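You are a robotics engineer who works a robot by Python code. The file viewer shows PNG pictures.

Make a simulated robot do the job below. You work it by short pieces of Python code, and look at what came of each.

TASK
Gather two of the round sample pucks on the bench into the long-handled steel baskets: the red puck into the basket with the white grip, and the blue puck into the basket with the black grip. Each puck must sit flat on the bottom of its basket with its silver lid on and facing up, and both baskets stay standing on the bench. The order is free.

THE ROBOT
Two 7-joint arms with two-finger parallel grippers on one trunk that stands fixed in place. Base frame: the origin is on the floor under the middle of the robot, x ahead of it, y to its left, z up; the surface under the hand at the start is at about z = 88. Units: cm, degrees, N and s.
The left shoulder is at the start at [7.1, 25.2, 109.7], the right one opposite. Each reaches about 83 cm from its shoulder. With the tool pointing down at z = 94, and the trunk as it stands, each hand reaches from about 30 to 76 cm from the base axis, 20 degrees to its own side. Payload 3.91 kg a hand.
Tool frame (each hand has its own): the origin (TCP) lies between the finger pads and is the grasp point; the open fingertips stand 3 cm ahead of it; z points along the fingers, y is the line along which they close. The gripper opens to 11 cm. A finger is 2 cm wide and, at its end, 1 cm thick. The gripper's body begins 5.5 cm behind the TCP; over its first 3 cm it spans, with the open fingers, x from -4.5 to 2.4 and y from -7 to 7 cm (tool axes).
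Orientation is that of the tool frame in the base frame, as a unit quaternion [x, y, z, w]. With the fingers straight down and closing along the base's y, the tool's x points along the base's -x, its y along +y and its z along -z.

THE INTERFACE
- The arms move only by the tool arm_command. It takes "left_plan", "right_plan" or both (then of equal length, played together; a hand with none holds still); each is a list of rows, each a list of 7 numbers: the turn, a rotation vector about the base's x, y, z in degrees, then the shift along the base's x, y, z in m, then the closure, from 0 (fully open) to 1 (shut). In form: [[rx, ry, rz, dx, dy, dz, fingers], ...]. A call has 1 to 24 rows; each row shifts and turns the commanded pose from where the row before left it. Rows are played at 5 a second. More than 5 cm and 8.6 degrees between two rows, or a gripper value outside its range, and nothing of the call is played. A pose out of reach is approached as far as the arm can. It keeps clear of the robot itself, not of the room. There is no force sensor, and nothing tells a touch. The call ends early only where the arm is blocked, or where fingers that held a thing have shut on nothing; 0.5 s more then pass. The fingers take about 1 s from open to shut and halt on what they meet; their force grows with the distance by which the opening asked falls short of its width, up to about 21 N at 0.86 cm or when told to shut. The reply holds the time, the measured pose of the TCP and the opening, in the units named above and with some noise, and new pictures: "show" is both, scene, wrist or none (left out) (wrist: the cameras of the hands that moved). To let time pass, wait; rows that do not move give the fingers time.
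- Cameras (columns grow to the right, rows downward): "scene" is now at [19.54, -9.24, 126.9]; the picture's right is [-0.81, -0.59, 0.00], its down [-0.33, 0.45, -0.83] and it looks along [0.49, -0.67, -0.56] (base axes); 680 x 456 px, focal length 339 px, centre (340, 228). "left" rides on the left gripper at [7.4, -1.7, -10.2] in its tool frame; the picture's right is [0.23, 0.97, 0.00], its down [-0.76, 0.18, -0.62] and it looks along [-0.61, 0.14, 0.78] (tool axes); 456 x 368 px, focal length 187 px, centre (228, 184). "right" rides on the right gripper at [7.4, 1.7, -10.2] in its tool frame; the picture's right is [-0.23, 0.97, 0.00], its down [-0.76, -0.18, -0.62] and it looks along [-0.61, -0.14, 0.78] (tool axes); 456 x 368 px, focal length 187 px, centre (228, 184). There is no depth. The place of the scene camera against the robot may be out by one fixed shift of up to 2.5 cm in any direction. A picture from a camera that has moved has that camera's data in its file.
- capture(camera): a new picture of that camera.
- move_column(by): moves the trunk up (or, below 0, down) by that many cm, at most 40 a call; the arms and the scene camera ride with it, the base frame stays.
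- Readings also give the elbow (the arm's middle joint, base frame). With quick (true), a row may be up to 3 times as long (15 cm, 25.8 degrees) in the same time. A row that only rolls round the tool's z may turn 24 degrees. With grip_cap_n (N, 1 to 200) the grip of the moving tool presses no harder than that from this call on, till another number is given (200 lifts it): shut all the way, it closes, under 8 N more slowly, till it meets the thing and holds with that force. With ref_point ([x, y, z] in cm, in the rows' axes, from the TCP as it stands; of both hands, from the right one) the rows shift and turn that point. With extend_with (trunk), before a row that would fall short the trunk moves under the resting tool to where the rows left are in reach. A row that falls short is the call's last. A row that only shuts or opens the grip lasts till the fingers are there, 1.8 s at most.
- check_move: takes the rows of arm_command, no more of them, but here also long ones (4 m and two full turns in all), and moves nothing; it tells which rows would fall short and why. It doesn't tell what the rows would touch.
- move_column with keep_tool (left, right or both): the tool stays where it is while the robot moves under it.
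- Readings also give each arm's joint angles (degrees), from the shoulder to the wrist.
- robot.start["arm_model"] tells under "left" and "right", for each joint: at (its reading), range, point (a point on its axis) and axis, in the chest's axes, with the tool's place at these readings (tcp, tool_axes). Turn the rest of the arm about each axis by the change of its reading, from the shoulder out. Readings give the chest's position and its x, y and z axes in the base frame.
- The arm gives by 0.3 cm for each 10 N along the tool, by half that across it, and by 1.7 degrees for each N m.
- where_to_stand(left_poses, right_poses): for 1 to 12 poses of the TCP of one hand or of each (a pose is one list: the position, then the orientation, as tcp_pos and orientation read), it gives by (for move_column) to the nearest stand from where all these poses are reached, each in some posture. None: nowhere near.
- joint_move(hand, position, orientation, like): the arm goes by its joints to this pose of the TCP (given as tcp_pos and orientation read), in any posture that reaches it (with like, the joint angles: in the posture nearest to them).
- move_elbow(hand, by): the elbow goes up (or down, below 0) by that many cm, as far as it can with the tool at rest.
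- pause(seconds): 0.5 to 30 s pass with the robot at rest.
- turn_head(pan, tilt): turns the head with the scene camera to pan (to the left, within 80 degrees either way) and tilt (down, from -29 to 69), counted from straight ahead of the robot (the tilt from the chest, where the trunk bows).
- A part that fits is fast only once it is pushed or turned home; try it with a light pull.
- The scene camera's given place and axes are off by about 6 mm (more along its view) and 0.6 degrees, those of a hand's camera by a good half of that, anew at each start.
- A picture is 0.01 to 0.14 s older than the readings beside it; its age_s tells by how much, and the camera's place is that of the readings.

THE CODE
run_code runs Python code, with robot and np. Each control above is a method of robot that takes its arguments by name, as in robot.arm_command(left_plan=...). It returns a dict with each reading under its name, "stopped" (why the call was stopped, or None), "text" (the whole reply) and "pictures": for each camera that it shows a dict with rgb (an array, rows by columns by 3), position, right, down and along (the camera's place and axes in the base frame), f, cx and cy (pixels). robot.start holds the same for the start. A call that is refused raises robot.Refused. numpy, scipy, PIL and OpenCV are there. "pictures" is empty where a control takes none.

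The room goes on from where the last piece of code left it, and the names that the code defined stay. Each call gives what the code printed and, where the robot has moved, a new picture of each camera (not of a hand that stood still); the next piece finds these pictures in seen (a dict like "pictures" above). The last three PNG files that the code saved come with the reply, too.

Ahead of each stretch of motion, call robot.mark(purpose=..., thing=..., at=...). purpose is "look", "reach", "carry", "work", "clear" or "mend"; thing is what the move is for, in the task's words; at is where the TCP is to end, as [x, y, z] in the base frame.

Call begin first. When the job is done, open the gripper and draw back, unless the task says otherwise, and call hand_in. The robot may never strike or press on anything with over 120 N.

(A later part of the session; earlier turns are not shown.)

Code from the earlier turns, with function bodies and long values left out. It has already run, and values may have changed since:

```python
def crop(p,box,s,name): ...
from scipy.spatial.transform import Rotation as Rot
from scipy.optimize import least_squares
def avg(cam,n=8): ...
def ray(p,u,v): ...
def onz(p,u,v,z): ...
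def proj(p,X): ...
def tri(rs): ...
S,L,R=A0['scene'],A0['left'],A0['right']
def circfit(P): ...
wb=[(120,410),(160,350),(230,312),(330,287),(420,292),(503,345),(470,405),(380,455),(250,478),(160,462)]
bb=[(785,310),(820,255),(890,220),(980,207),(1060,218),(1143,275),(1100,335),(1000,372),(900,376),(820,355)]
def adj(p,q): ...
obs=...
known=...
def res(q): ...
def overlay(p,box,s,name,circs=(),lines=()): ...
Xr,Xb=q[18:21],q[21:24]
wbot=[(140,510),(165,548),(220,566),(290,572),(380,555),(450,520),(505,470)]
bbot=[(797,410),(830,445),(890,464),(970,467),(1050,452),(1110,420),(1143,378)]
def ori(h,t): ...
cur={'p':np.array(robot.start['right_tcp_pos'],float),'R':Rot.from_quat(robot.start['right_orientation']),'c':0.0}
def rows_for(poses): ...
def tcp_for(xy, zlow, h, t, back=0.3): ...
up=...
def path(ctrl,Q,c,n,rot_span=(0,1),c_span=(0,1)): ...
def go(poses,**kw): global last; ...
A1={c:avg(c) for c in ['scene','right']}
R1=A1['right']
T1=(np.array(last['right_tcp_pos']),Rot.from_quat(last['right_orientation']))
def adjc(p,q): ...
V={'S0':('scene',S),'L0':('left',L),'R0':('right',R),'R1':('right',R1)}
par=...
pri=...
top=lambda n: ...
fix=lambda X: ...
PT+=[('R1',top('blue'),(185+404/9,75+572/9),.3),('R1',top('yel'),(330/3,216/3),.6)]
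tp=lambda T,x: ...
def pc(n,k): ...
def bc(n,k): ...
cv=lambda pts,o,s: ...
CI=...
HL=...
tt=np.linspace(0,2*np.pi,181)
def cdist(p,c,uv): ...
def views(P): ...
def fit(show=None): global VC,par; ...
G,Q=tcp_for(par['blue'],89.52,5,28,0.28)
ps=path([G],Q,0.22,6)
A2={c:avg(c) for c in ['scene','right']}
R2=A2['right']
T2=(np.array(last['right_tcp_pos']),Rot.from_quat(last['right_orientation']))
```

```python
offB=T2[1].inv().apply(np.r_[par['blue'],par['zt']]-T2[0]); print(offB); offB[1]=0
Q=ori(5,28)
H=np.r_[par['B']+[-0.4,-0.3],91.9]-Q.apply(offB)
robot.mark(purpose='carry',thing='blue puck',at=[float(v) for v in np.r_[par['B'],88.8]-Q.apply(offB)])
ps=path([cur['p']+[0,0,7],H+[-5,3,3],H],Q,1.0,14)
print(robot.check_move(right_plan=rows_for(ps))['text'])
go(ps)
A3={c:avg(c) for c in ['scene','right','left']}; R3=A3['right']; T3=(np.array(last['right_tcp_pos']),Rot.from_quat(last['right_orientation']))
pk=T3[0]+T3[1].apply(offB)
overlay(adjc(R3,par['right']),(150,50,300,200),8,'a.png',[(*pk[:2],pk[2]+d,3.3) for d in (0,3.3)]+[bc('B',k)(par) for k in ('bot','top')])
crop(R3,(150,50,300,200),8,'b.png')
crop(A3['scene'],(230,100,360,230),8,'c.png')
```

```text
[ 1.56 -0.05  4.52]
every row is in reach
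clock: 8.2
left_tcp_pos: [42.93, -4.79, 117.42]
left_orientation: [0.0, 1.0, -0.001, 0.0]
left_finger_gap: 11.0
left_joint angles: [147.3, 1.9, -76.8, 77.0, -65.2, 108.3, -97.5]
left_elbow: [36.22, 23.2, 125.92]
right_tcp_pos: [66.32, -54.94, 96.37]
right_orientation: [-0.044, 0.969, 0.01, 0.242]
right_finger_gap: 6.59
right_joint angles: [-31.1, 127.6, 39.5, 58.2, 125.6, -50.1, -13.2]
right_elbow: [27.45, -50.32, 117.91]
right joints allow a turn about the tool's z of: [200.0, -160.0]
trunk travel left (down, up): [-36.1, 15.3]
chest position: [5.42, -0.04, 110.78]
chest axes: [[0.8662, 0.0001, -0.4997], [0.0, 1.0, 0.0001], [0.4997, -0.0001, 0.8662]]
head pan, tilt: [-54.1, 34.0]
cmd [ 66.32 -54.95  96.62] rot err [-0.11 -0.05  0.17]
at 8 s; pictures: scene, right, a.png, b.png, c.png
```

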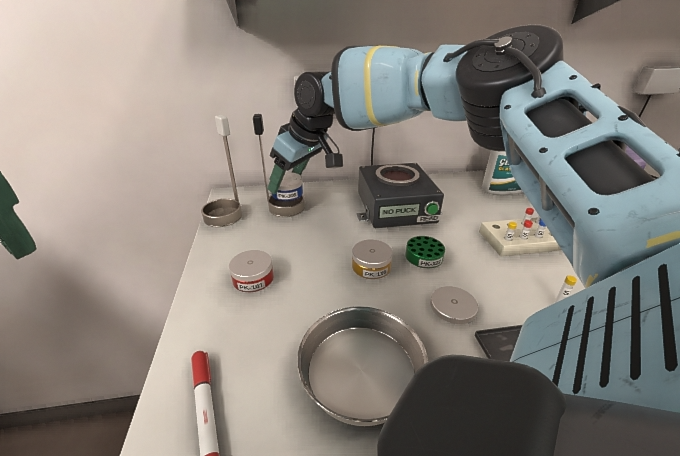

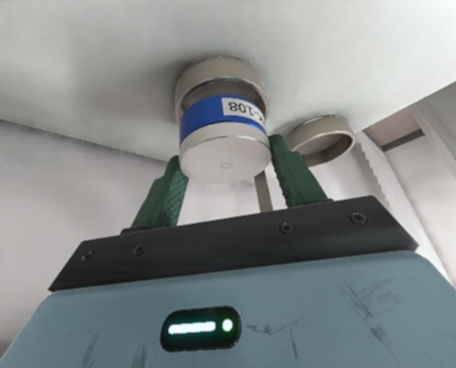

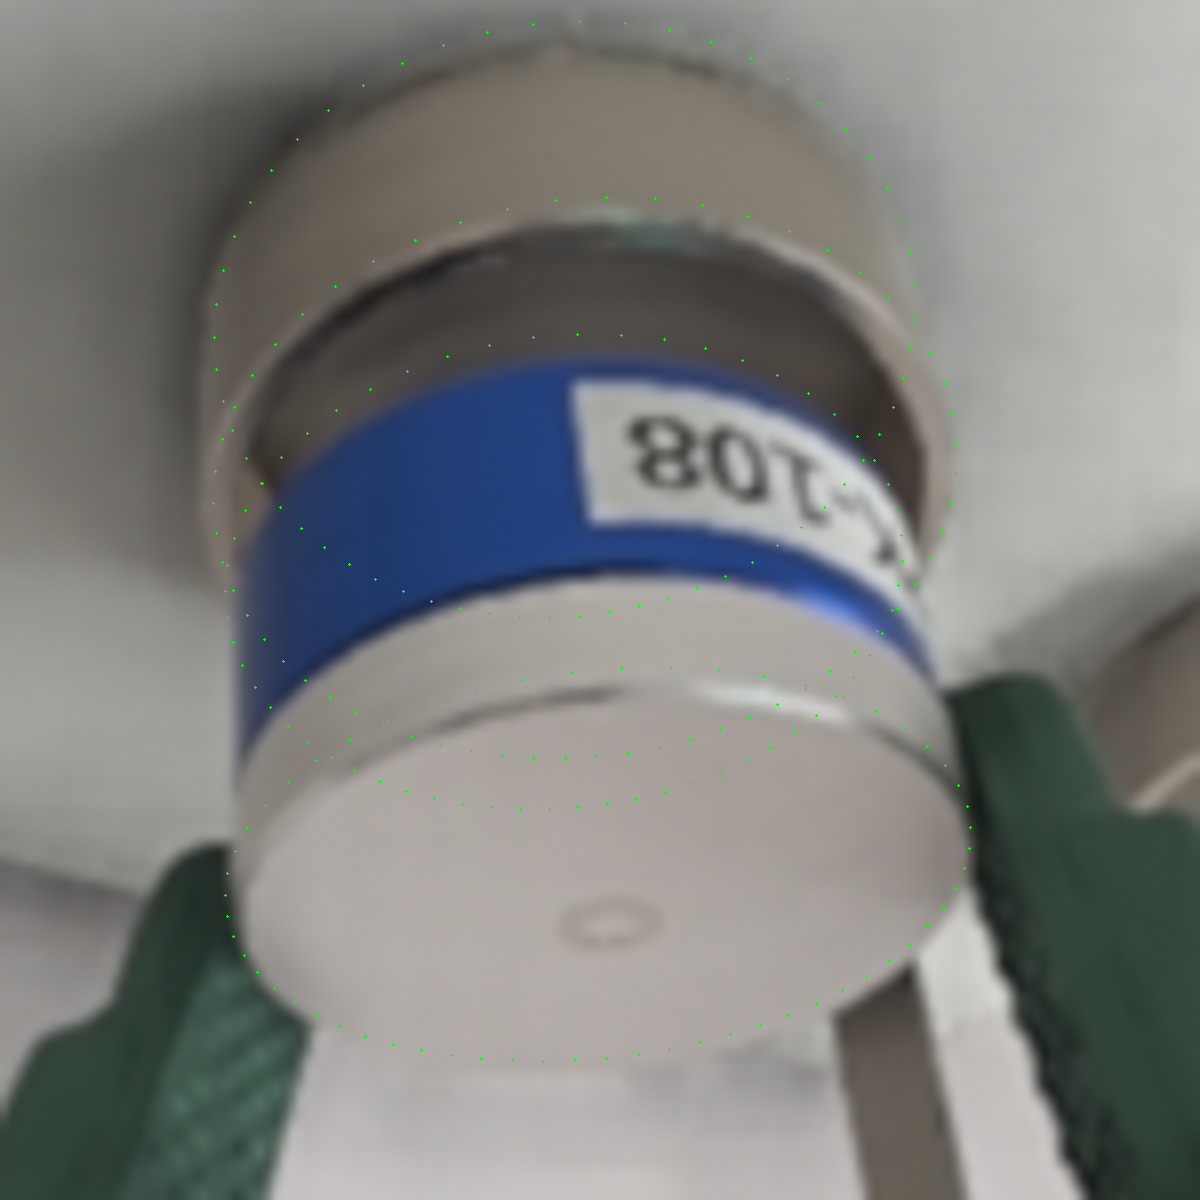

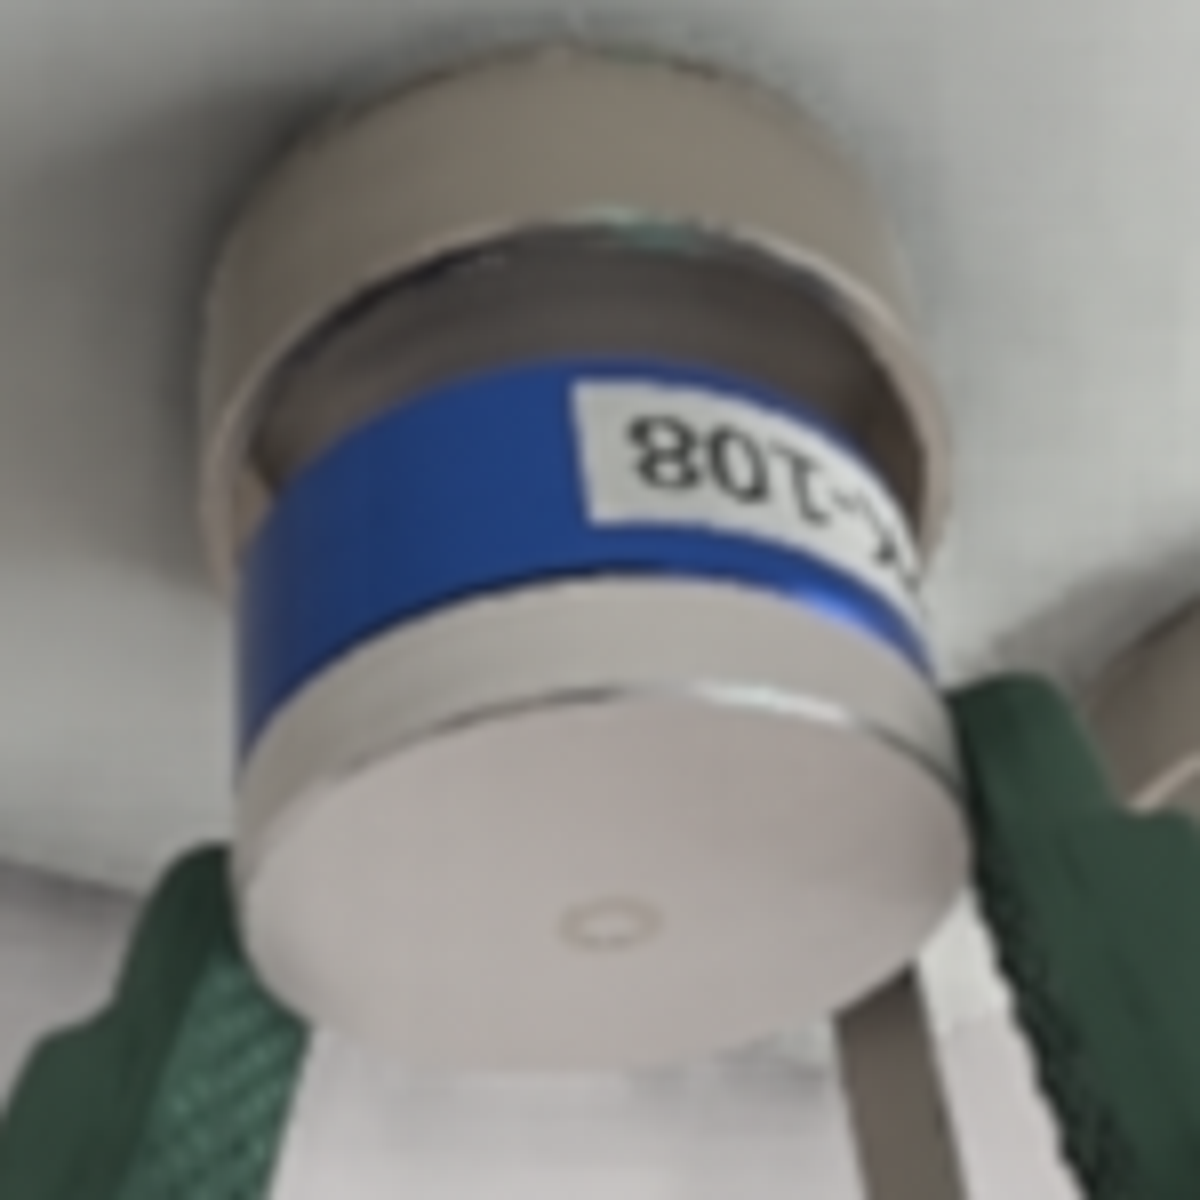

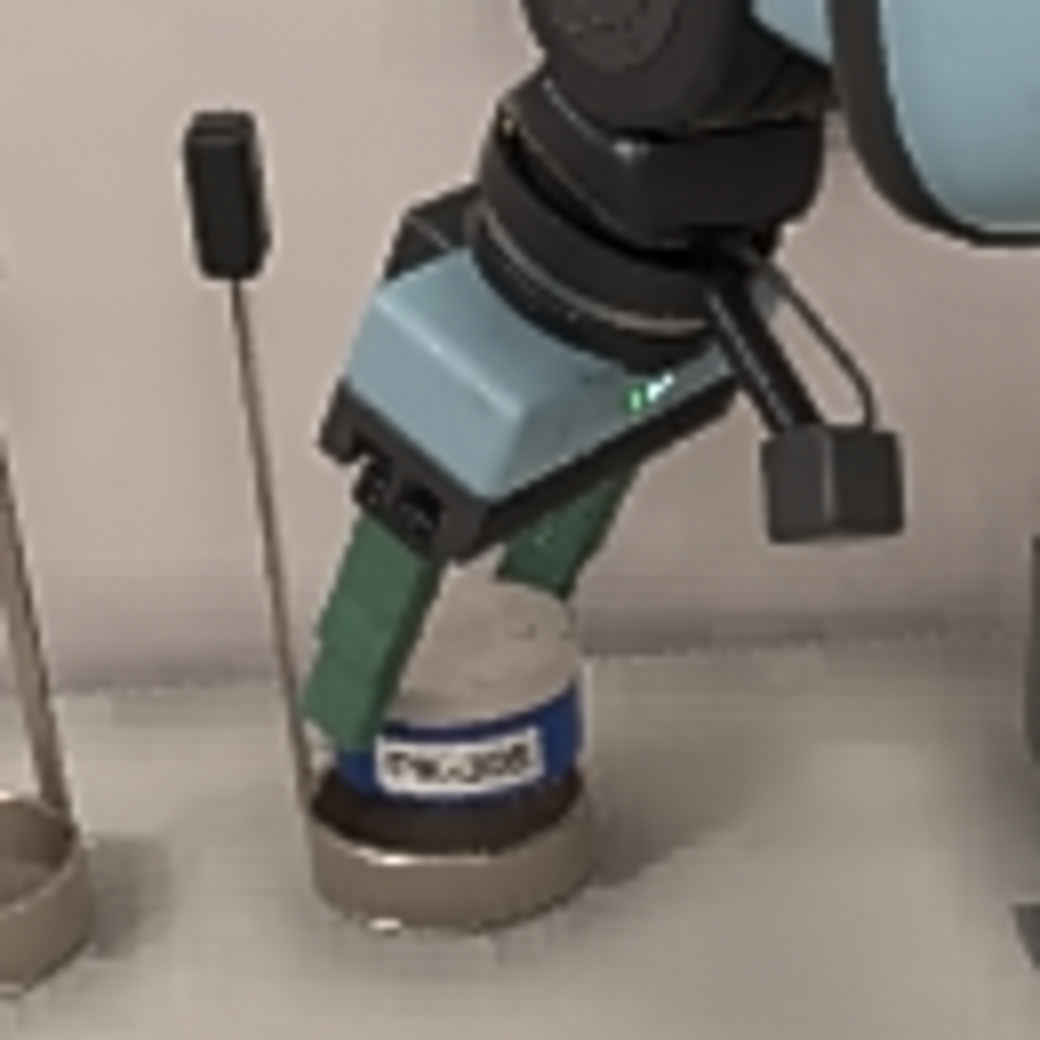

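```python
S3=avg('scene',16)
crop(S3,(260,168,312,222),20,'a.png')
crop(R3,(270,100,370,180),10,'b.png')
```

```text
at 8 s; pictures: a.png, b.png
```

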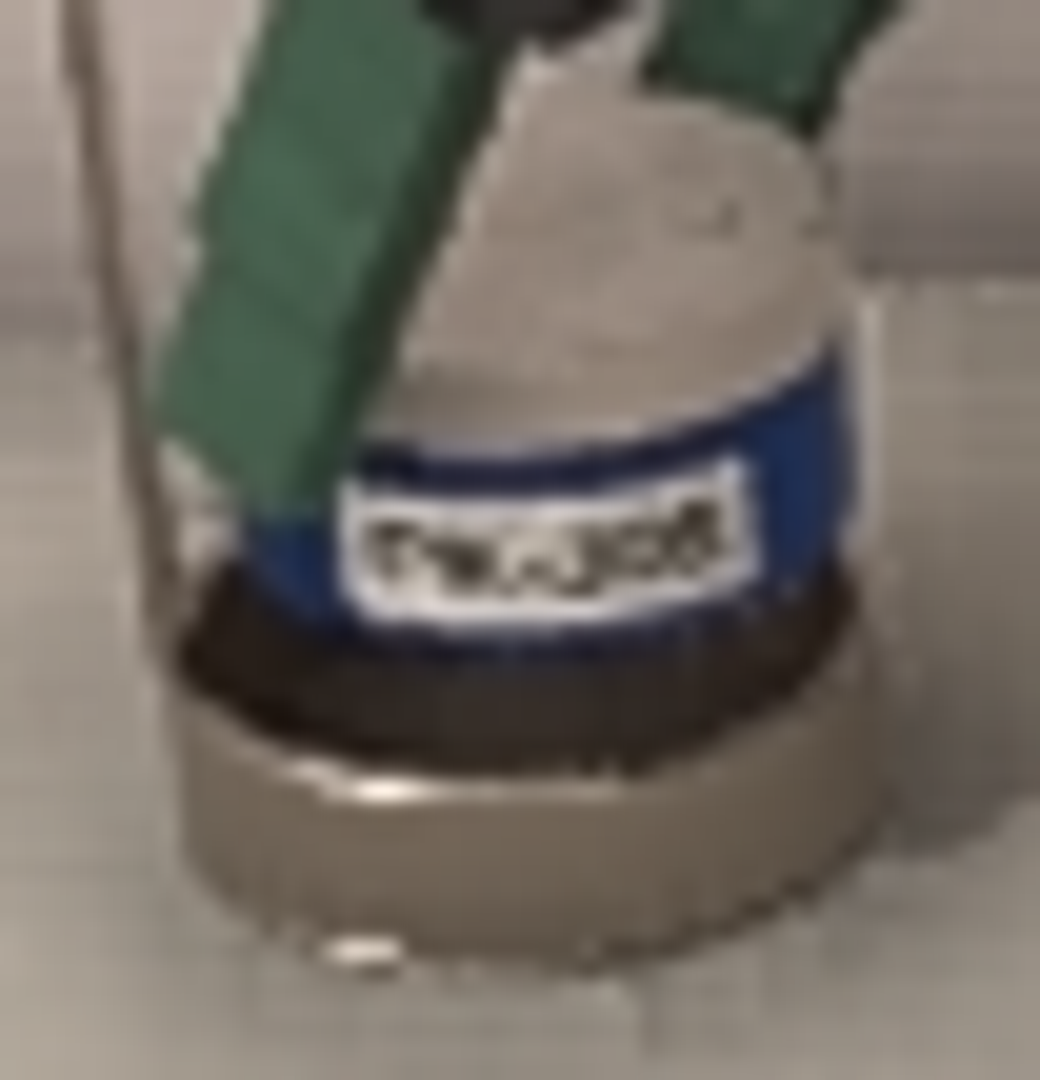

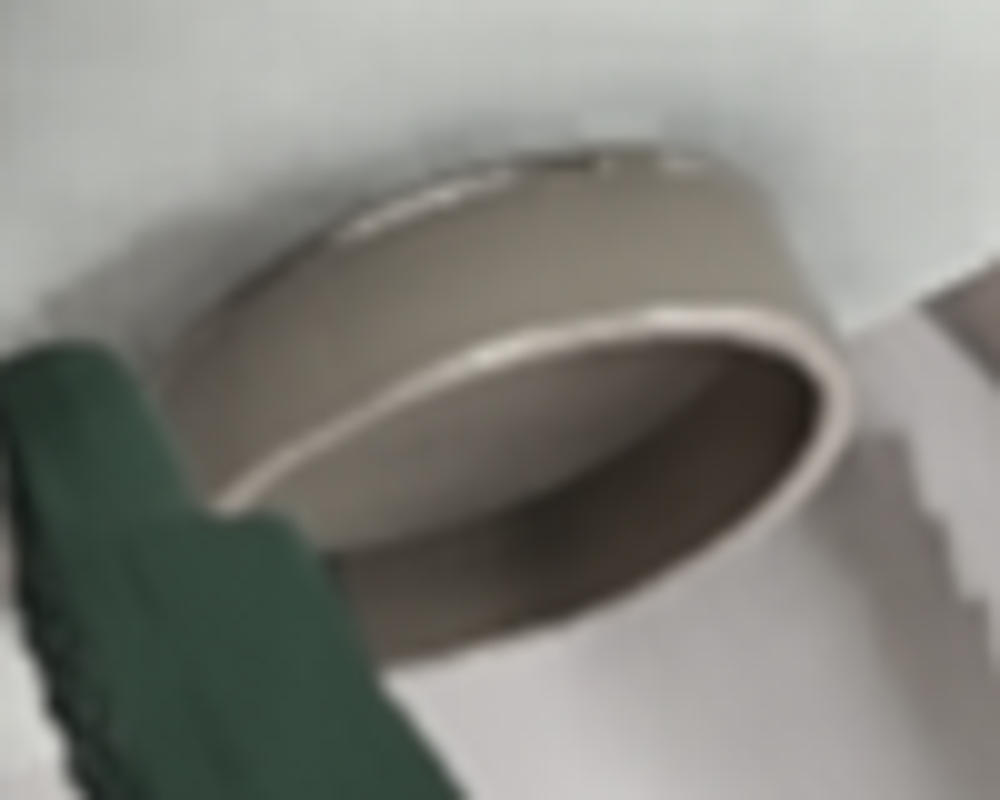

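```python
V['R3']=('right',R3); V['S3']=('scene',S3)
for k in ('R0','R1','R3'):
    par['v'+k]=np.zeros(6); pri['v'+k]=np.array([.04,.04,.04,.08,.08,.08])
par['h3']=pk.copy(); par['fl']=np.array([0.3])
def hc(n,k): return lambda P:(*P[n][:2],P[n][2]+{'bot':0.03,'top':P['pd'][1]-0.03,'mid':P['pd'][2]}[k],P['pd'][0]-(0 if k=='mid' else .03))
flo=lambda n:(lambda P:(*P[n],P['zt'][0]+P['fl'][0],P['bd'][2]))
o=(150,50)
CI+=[('R3',hc('h3','bot'),cv([(275,500),(340,437),(420,395),(520,365),(620,357),(720,372),(800,410),(870,468)],o,8),.5),
('R3',hc('h3','mid'),cv([(250,745),(300,685),(400,622),(500,588),(620,573),(740,583),(840,615),(920,670)],o,8),.5),
('R3',hc('h3','top'),cv([(240,930),(295,1015),(480,1068),(600,1070),(850,1010),(915,960),(970,860)],o,8),.6),
('R3',bc('B','bot'),cv([(230,235),(300,152),(400,85),(520,47),(620,45),(720,68),(800,115),(870,200)],o,8),.7),
('R3',bc('B','in'),cv([(245,450),(275,375),(340,305),(430,255),(520,228),(720,235),(800,275),(870,345),(915,425),(925,500)],o,8),.5),
('R3',bc('B','top'),cv([(200,490),(208,555),(950,470),(940,545)],o,8),.4),
('R3',bc('W','in'),cv([(260,505),(350,435),(450,385),(560,348),(680,335),(780,355),(820,405),(780,480),(680,560),(560,620),(420,660)],(270,100),10),.5),
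('R3',bc('W','top'),cv([(853,400),(800,495)],(270,100),10),.5),
('R3',bc('W','bot'),cv([(200,320),(320,235),(450,175),(600,145),(700,152)],(270,100),10),.7),
('R3',flo('W'),cv([(350,552),(480,520),(600,465),(700,385)],(270,100),10),.7),
('S3',hc('h3','bot'),cv([(250,570),(320,635),(480,662),(650,645),(780,595),(850,525)],(260,168),20),.5),
('S3',hc('h3','mid'),cv([(400,450),(520,457),(650,440),(770,395),(835,330)],(260,168),20),.4),
('S3',bc('B','in'),cv([(185,665),(270,735),(400,772),(550,778),(700,745),(800,690),(855,600)],(260,168),20),.4),
('S3',bc('B','bot'),cv([(190,860),(280,935),(450,972),(620,965),(780,905),(880,810)],(260,168),20),.5)]
PT.append(('R3',lambda P:P['h3']+[0,0,P['pd'][1]],(150+610/8,50+924/8),.3))
HL.append(('R3','B',1,cv([(880,1030),(917,1190)],o,8)))
fit()
print('offset basket - puck',par['B']-par['h3'][:2],'puck in tool',T3[1].inv().apply(par['h3']-T3[0]))
overlay(VC['R3'],(150,50,300,200),8,'a.png',[hc('h3',k)(par) for k in ('bot','mid','top')]+[bc('B',k)(par) for k in ('bot','in')])
```

```text
scene [-0.08  0.66  0.6   0.25 -0.33 -0.12] +- [0.15 0.13 0.14 0.13 0.16 0.12]
left [ 0.05  0.03 -0.31 -0.07 -0.07 -0.02] +- [0.17 0.18 0.23 0.18 0.19 0.19]
right [ 0.07  0.04  0.41 -0.02  0.21  0.02] +- [0.05 0.06 0.08 0.11 0.12 0.14]
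red [ 56.03 -34.64] +- [0.08 0.04]
blue [ 49.81 -42.52] +- [0.07 0.03]
yel [ 41.94 -48.68] +- [0.07 0.06]
lid [ 27.1  -47.97  89.1 ] +- [0.08 0.11 0.15]
W [ 75.83 -43.89] +- [0.12 0.06]
B [ 67.48 -54.66] +- [0.11 0.06]
zt [88.02] +- [0.07]
pd [3.3  3.35 2.25] +- [0.02 0.03 0.02]
bd [3.84 2.24 3.59] +- [0.02 0.03 0.02]
ha [-99.06  40.61   3.83] +- [2.31 0.93 0.06]
vR0 [ 0.01 -0.    0.    0.    0.03  0.01] +- [0.04 0.04 0.04 0.07 0.07 0.08]
vR1 [-0.01  0.03 -0.01 -0.03 -0.02 -0.02] +- [0.03 0.04 0.04 0.07 0.07 0.07]
vR3 [-0.   -0.03  0.01  0.02  0.01  0.01] +- [0.04 0.04 0.04 0.08 0.08 0.08]
h3 [ 67.13 -54.82  91.69] +- [0.1  0.05 0.07]
fl [0.3] +- [0.07]
rms 0.8476749877903074 [0.7 0.8 1.  0.3 0.8 0.7 0.3 0.6 0.4 0.5 0.3 0.2 0.6 0.3 0.5 0.2 0.2 0.2
 0.6 0.4 0.2 0.9 0.3 1.3 1.  1.  1.1 1.1 0.8 0.8 2.5 1.1 1.  1.6 0.9 0.5
 1.3 0.5 0.7 1.  0.9 1.2 0.8 1.5 1.1 0.7 2.6 0.3 1.1 2.5 0.3 0.6 1.  0.5
 1.5 0.7 1.1 1.8 2.4 3.2 3.  2.7 0.6 1.4 0.5 1.6 0.6 1.  0.7 0.4 1.4 0.1
 0.1 1.1 0.9]
offset basket - puck [0.35 0.16] puck in tool [1.48 0.05 4.51]
at 8 s; pictures: a.png
```

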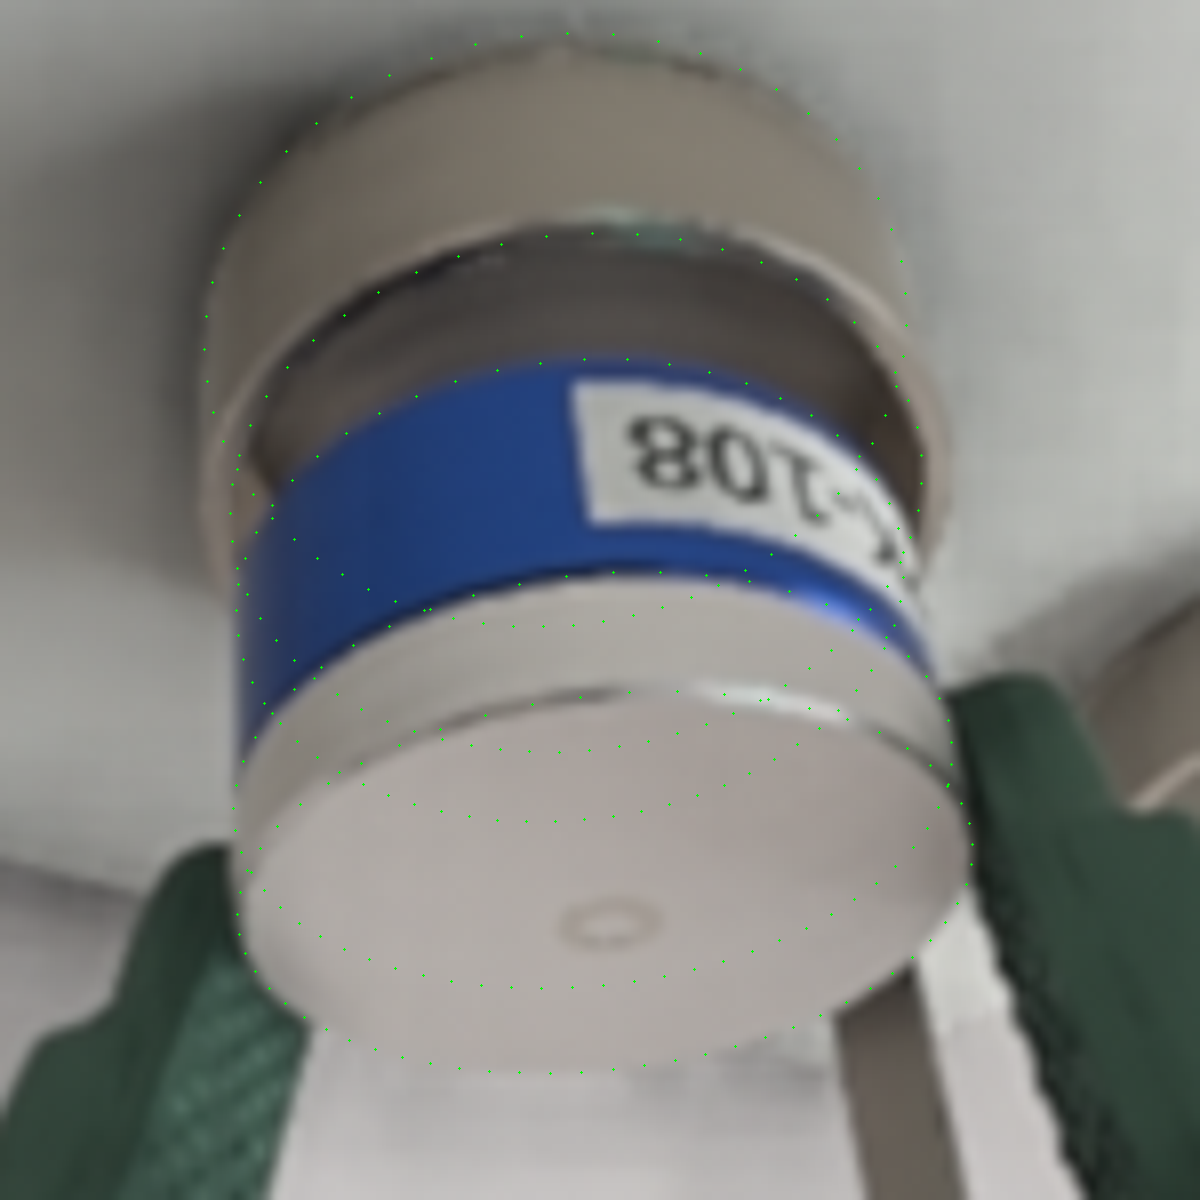

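```python
d=np.r_[par['B']-par['h3'][:2],0]
E=cur['p']+d+[0,0,-2.85]
robot.mark(purpose='carry',thing='blue puck',at=[float(v) for v in E])
go(path([cur['p']+d+[0,0,-0.3],cur['p']+d+[0,0,-0.8],E],Q,1.0,8))
A4={c:avg(c) for c in ['scene','right']}; R4=A4['right']; T4=(np.array(last['right_tcp_pos']),Rot.from_quat(last['right_orientation']))
print('corner',T4[0]+T4[1].apply([1,0,3]))
overlay(adjc(R4,par['right']),(150,60,300,210),8,'a.png',[bc('B',k)(par) for k in ('bot','top')])
crop(A4['scene'],(260,168,312,222),20,'c.png')
```

```text
clock: 10.0
left_tcp_pos: [42.94, -4.79, 117.41]
left_orientation: [0.0, 1.0, -0.001, 0.0]
left_finger_gap: 11.0
left_joint angles: [147.3, 1.9, -76.8, 77.0, -65.2, 108.3, -97.5]
left_elbow: [36.22, 23.2, 125.92]
right_tcp_pos: [66.74, -54.82, 93.62]
right_orientation: [-0.044, 0.969, 0.01, 0.242]
right_finger_gap: 6.59
right_joint angles: [-34.9, 128.1, 40.2, 57.4, 126.2, -47.3, -13.7]
right_elbow: [28.17, -50.26, 117.21]
right joints allow a turn about the tool's z of: [200.0, -160.0]
trunk travel left (down, up): [-36.1, 15.3]
chest position: [5.43, -0.04, 110.78]
chest axes: [[0.8661, 0.0001, -0.4998], [0.0, 1.0, 0.0001], [0.4998, -0.0001, 0.8661]]
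head pan, tilt: [-54.1, 34.0]
cmd [ 66.67 -54.79  93.77] rot err [-0.11 -0.05  0.17]
corner [ 67.27 -54.78  90.5 ]
at 10 s; pictures: scene, right, a.png, c.png
```

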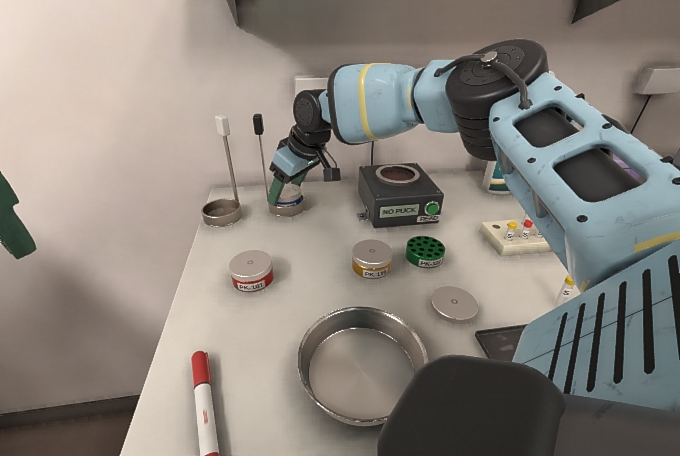

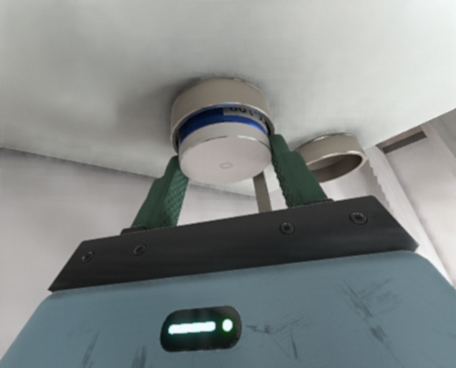

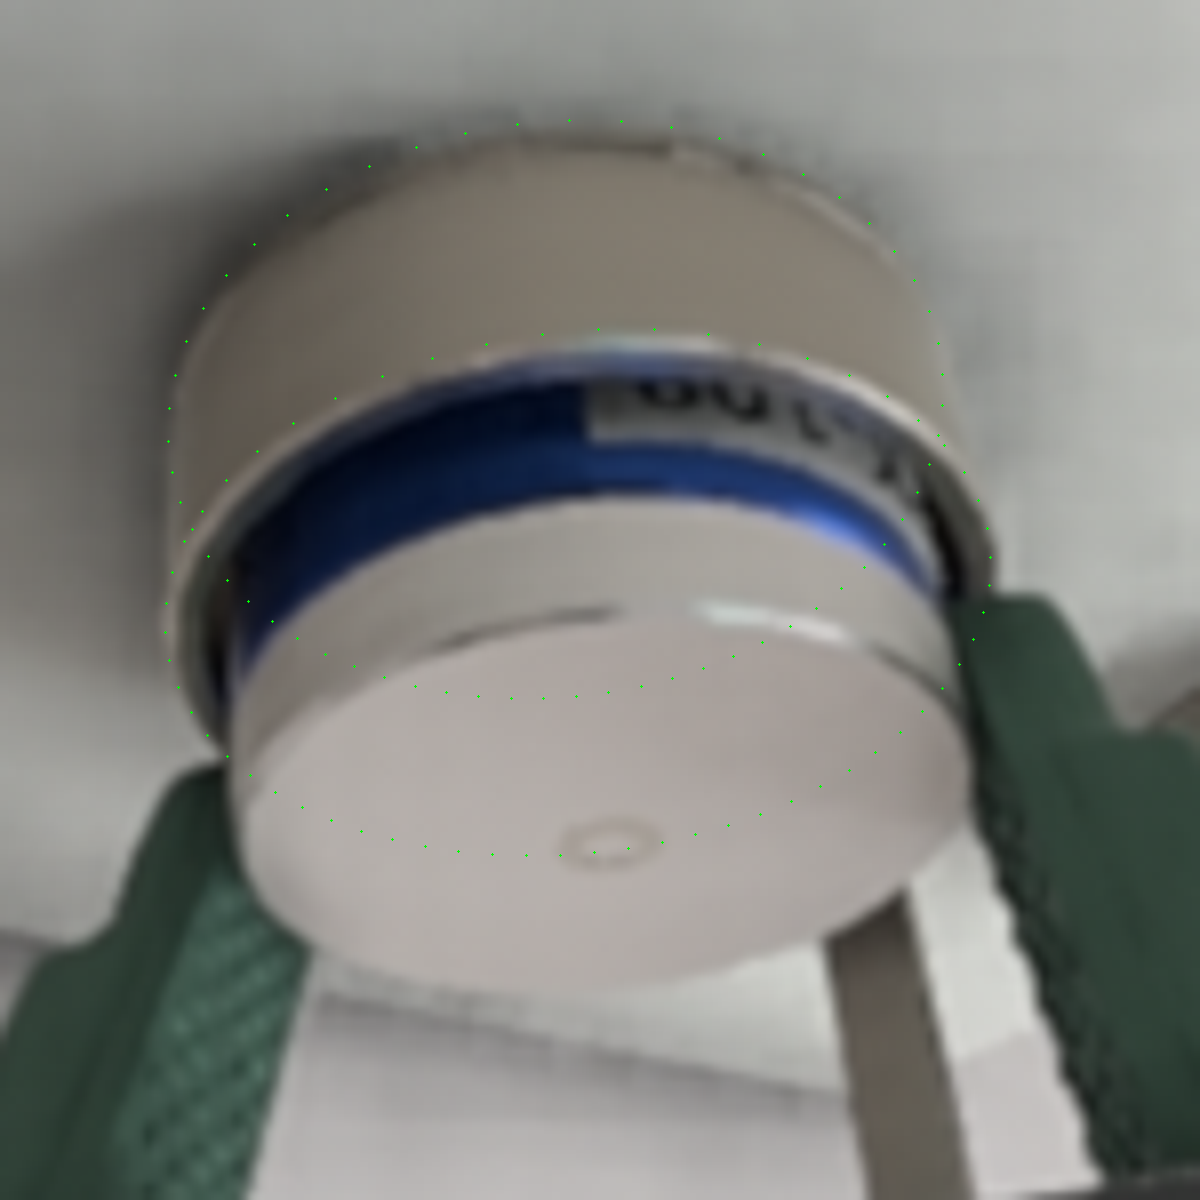

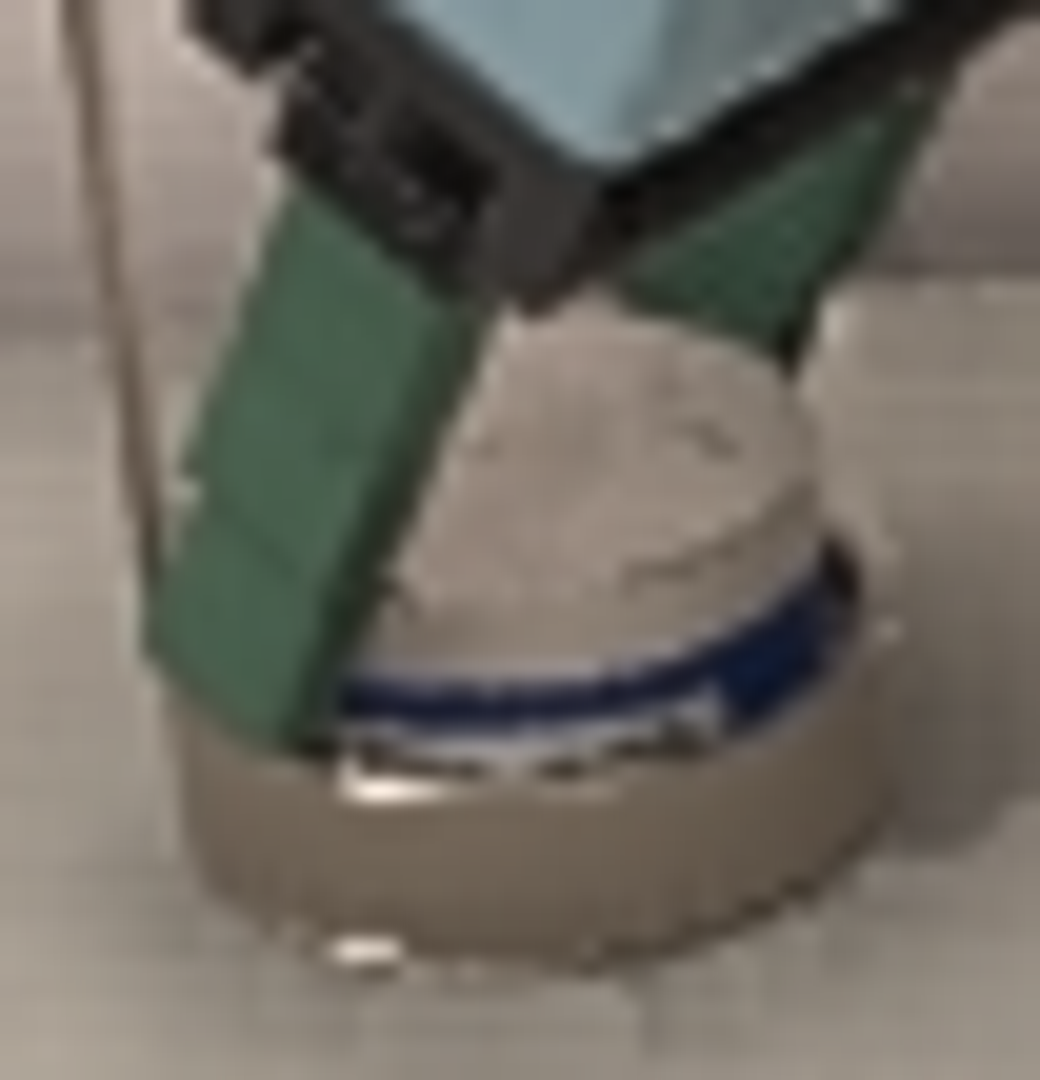

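```python
for h in (-42,-45,-48,-51):
  for t in (36,39,42,45):
    c=tcp_for(par['red'],89.6,h,t);d=tcp_for(par['W']+[.4,0],90.4,h,t)
    poses=[(cur['p']+[-3,0,5],cur['R'],.2),(c[0]-c[1].apply([0,0,5]),c[1],.2),up(c,0),up(c,4),up(d,3),up(d,0)]
    print(h,t,robot.check_move(right_plan=rows_for(poses))['text'][:130])
```

```text
-42 36 right hand would fall short: row 6 (row 6: joint 2 at its end (1 is at the shoulder); short by 0.7 cm and 0.0 degrees; another pos
-42 39 every row is in reach
-42 42 every row is in reach
-42 45 every row is in reach
-45 36 right hand would fall short: row 5, 6 (row 5: joint 2 at its end (1 is at the shoulder); short by 0.9 cm and 0.0 degrees; another 
-45 39 right hand would fall short: row 6 (row 6: joint 2 at its end (1 is at the shoulder); short by 0.9 cm and 0.0 degrees; another pos
-45 42 every row is in reach
-45 45 every row is in reach
-48 36 right hand would fall short: row 5, 6 (row 5: joint 2 at its end (1 is at the shoulder); short by 1.7 cm and 0.0 degrees; another 
-48 39 right hand would fall short: row 5, 6 (row 5: joint 2 at its end (1 is at the shoulder); short by 1.0 cm and 0.0 degrees; another 
-48 42 right hand would fall short: row 5, 6 (row 5: joint 2 at its end (1 is at the shoulder); short by 0.6 cm and 0.0 degrees; another 
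-48 45 right hand would fall short: row 6 (row 6: joint 2 at its end (1 is at the shoulder); short by 1.1 cm and 0.0 degrees; another pos
-51 36 right hand would fall short: row 5, 6 (row 5: joint 2 at its end (1 is at the shoulder); short by 2.2 cm and 0.0 degrees; another 
-51 39 right hand would fall short: row 5, 6 (row 5: joint 2 at its end (1 is at the shoulder); short by 1.8 cm and 0.0 degrees; another 
-51 42 right hand would fall short: row 5, 6 (row 5: joint 2 at its end (1 is at the shoulder); short by 1.4 cm and 0.0 degrees; another 
-51 45 right hand would fall short: row 5, 6 (row 5: joint 2 at its end (1 is at the shoulder); short by 0.9 cm and 0.0 degrees; another
at 10 s; pictures: scene
```

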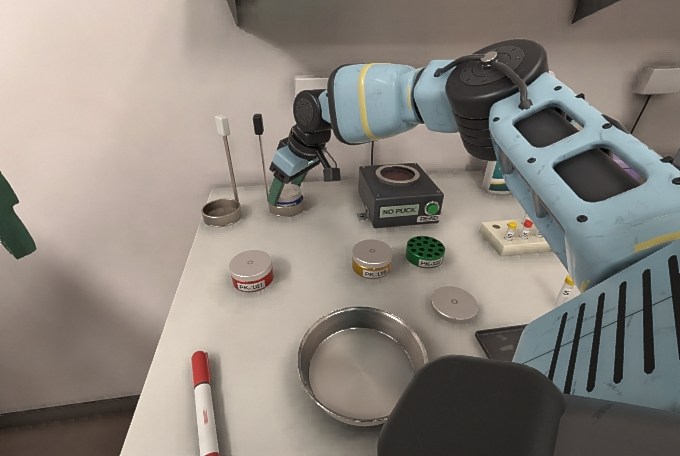

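```python
Wd=cur['p']+[-4,0.5,5]
robot.mark(purpose='clear',thing='blue puck',at=[float(v) for v in Wd])
p0=cur['p'].copy(); cur['c']=0.22
go([(p0,Q,0.22)]+path([p0+[-1,0,2.5],Wd],Q,0.2,5))
A5={c:avg(c) for c in ['scene','right']}; R5=A5['right']
cs=[(*par['B'],88.32+d,3.3) for d in (2.25,3.32)]+[bc('B','top')(par)]
overlay(adjc(R5,par['right']),(160,40,280,160),9,'a.png',cs)
overlay(adjc(A5['scene'],par['scene']),(260,168,312,222),20,'c.png',cs)
```

```text
clock: 11.8
left_tcp_pos: [42.92, -4.79, 117.42]
left_orientation: [0.0, 1.0, -0.001, 0.0]
left_finger_gap: 11.0
left_joint angles: [147.3, 1.9, -76.8, 77.0, -65.2, 108.3, -97.5]
left_elbow: [36.22, 23.2, 125.92]
right_tcp_pos: [62.57, -54.43, 98.8]
right_orientation: [-0.043, 0.969, 0.01, 0.243]
right_finger_gap: 8.61
right_joint angles: [-19.7, 121.5, 34.7, 71.1, 118.2, -51.1, -6.0]
right_elbow: [23.13, -52.5, 120.07]
right joints allow a turn about the tool's z of: [200.0, -170.0]
trunk travel left (down, up): [-36.1, 15.3]
chest position: [5.41, -0.04, 110.78]
chest axes: [[0.8663, 0.0, -0.4996], [0.0, 1.0, 0.0001], [0.4996, 0.0, 0.8663]]
head pan, tilt: [-54.1, 34.0]
cmd [ 62.67 -54.29  98.77] rot err [-0.07 -0.16  0.06]
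at 12 s; pictures: scene, right, a.png, c.png
```

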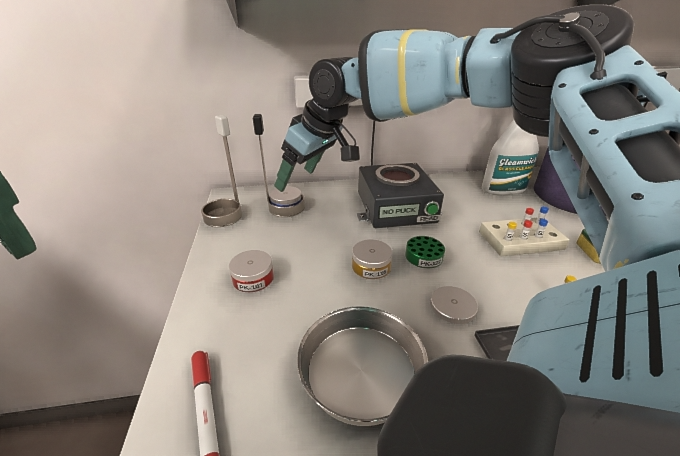

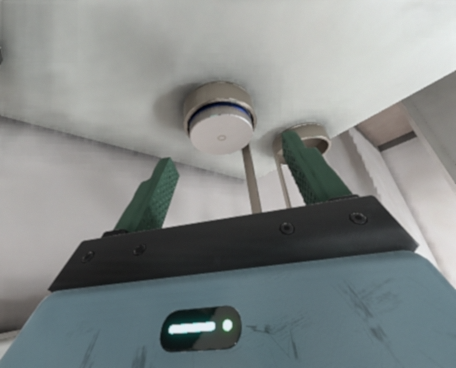

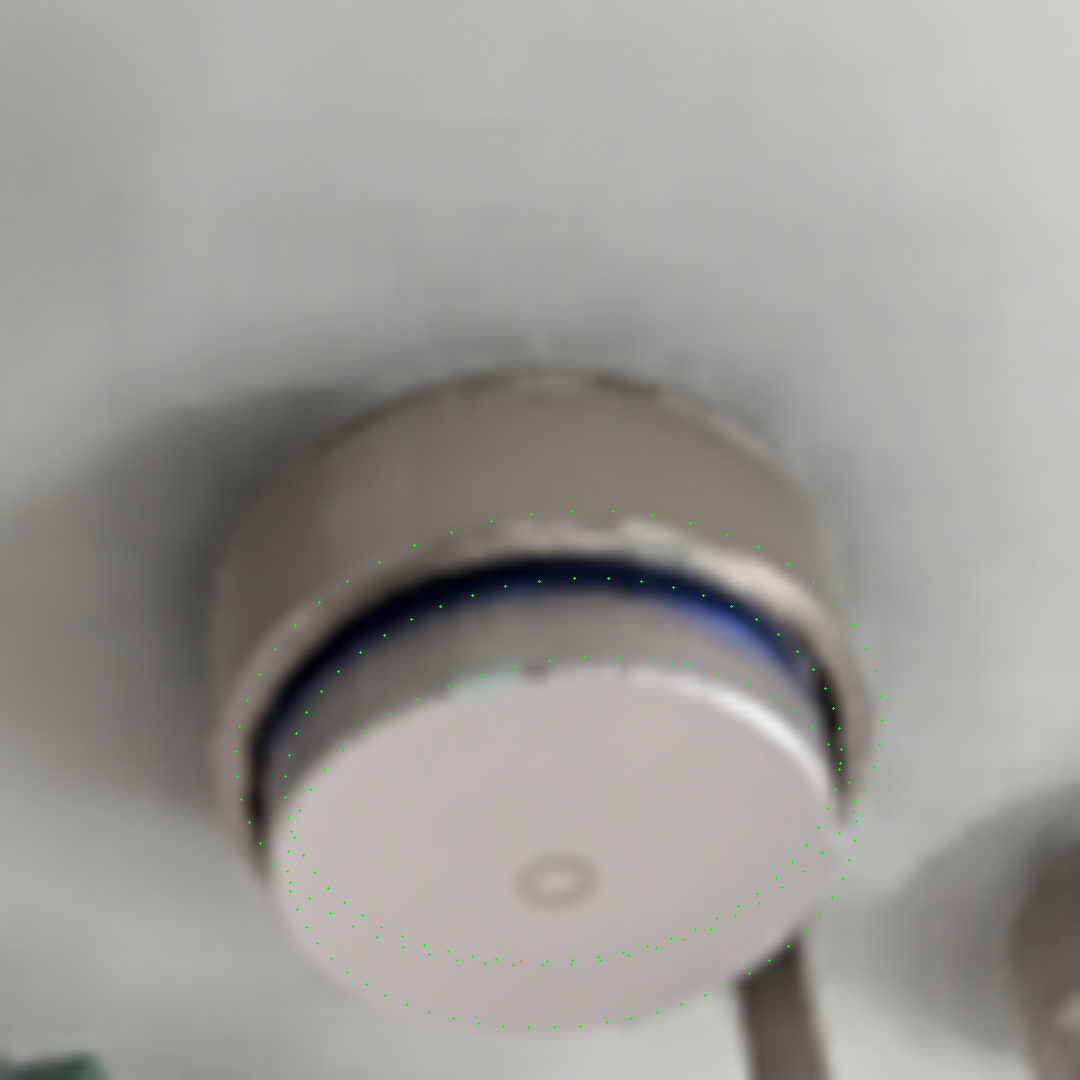

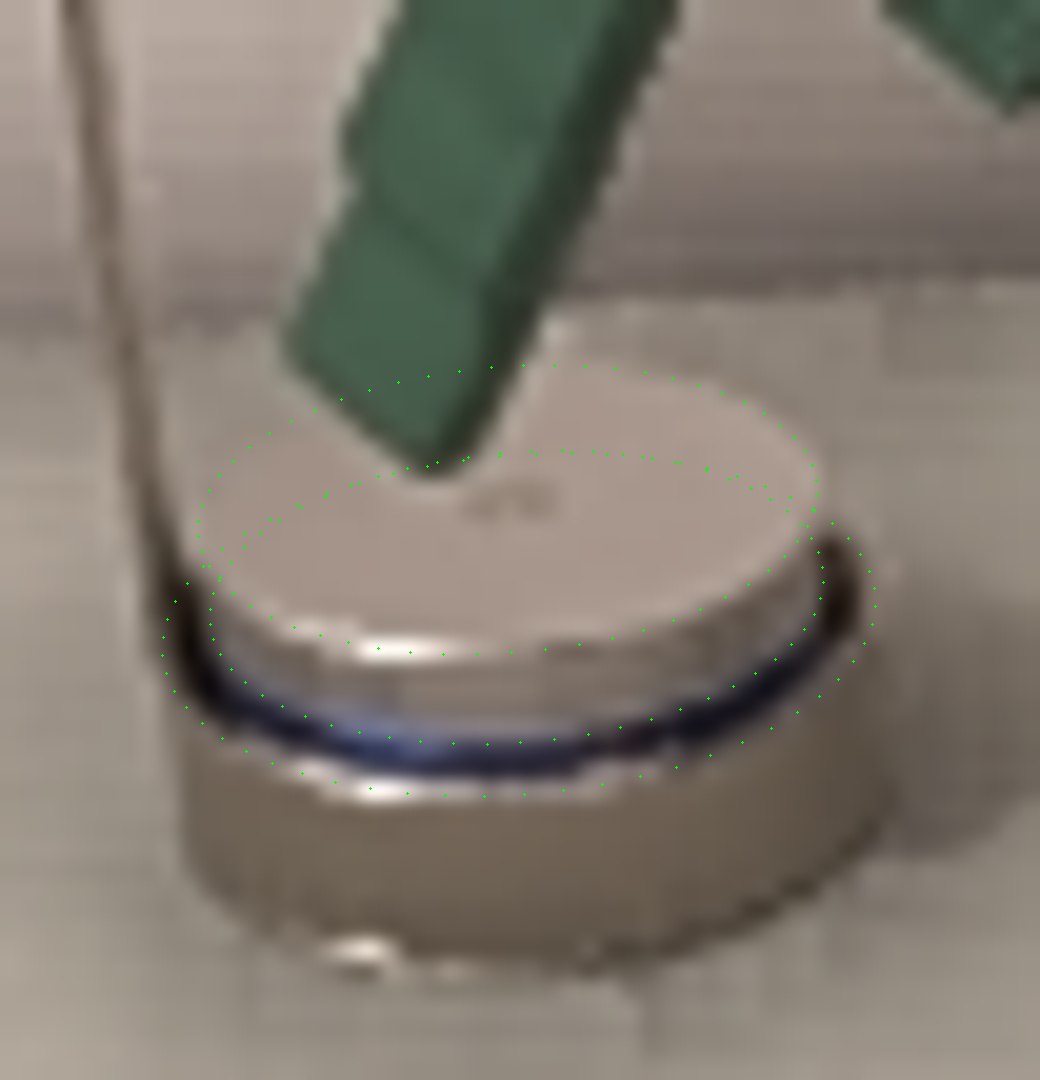

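```python
G,Q=tcp_for(par['red'],89.48,-44,43,0.22)
ps=path([(57,-42,100.5),G+[-1.5,2.5,8],G+[-1,1,5],G],Q,0.18,15,rot_span=(0,0.8),c_span=(0,.4))
def clear_fingers(ps,c,top=91.4,r=3.3):
    out=[]
    for P,Qq,cl in ps:
        g=11*(1-cl)/2
        pts=P+Qq.apply([[x,s*(g+y),z] for x in (-1,0,1) for s in (-1,1) for y in (0,1) for z in (3,2,1)])
        dr=np.linalg.norm(pts[:,:2]-c,axis=1)-r; dz=pts[:,2]-top
        out.append(np.hypot(np.maximum(dr,0),np.maximum(dz,0)).min())
    return np.array(out)
cl=clear_fingers(ps,par['red']); print(cl)
rw=np.array(rows_for(ps)); print(np.linalg.norm(rw[:,:3],axis=1).max(),np.linalg.norm(rw[:,3:6],axis=1).max())
chk=robot.check_move(right_plan=rows_for(ps))['text']; print(chk)
if cl.min()>0.8 and 'every' in chk:
    robot.mark(purpose='reach',thing='red puck',at=[float(v) for v in G])
    go(ps)
    A6={c:avg(c) for c in ['scene','right','left']}; R6=A6['right']; T6=(np.array(last['right_tcp_pos']),Rot.from_quat(last['right_orientation']))
    print('corner',T6[0]+T6[1].apply([1,0,3]))
    overlay(adjc(R6,par['right']),(150,70,310,200),8,'a.png',[pc('red',k)(par) for k in ('bot','mid','top')])
```

```text
[12.89 12.16 11.04  9.62  8.1   6.71  5.74  5.28  4.98  4.3   2.9   1.45
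  1.2   1.21  1.21]
6.677894951152869 0.029645820243159423
every row is in reach
clock: 15.1
left_tcp_pos: [42.93, -4.78, 117.42]
left_orientation: [0.0, 1.0, -0.001, 0.0]
left_finger_gap: 11.0
left_joint angles: [147.3, 1.9, -76.8, 77.0, -65.3, 108.3, -97.5]
left_elbow: [36.22, 23.2, 125.92]
right_tcp_pos: [54.92, -33.5, 92.52]
right_orientation: [0.348, 0.863, -0.139, 0.339]
right_finger_gap: 8.92
right_joint angles: [-28.0, 136.7, 43.1, 116.9, 59.4, -77.5, 121.2]
right_elbow: [29.89, -46.27, 121.28]
right joints allow a turn about the tool's z of: [60.0, -300.0]
trunk travel left (down, up): [-36.1, 15.3]
chest position: [5.42, -0.03, 110.79]
chest axes: [[0.8662, 0.0, -0.4996], [0.0, 1.0, 0.0], [0.4996, 0.0, 0.8662]]
head pan, tilt: [-54.1, 34.0]
cmd [ 54.93 -33.57  92.36] rot err [-0.15  0.17 -0.01]
corner [ 55.86 -34.42  89.64]
at 15 s; pictures: scene, right, a.png
```

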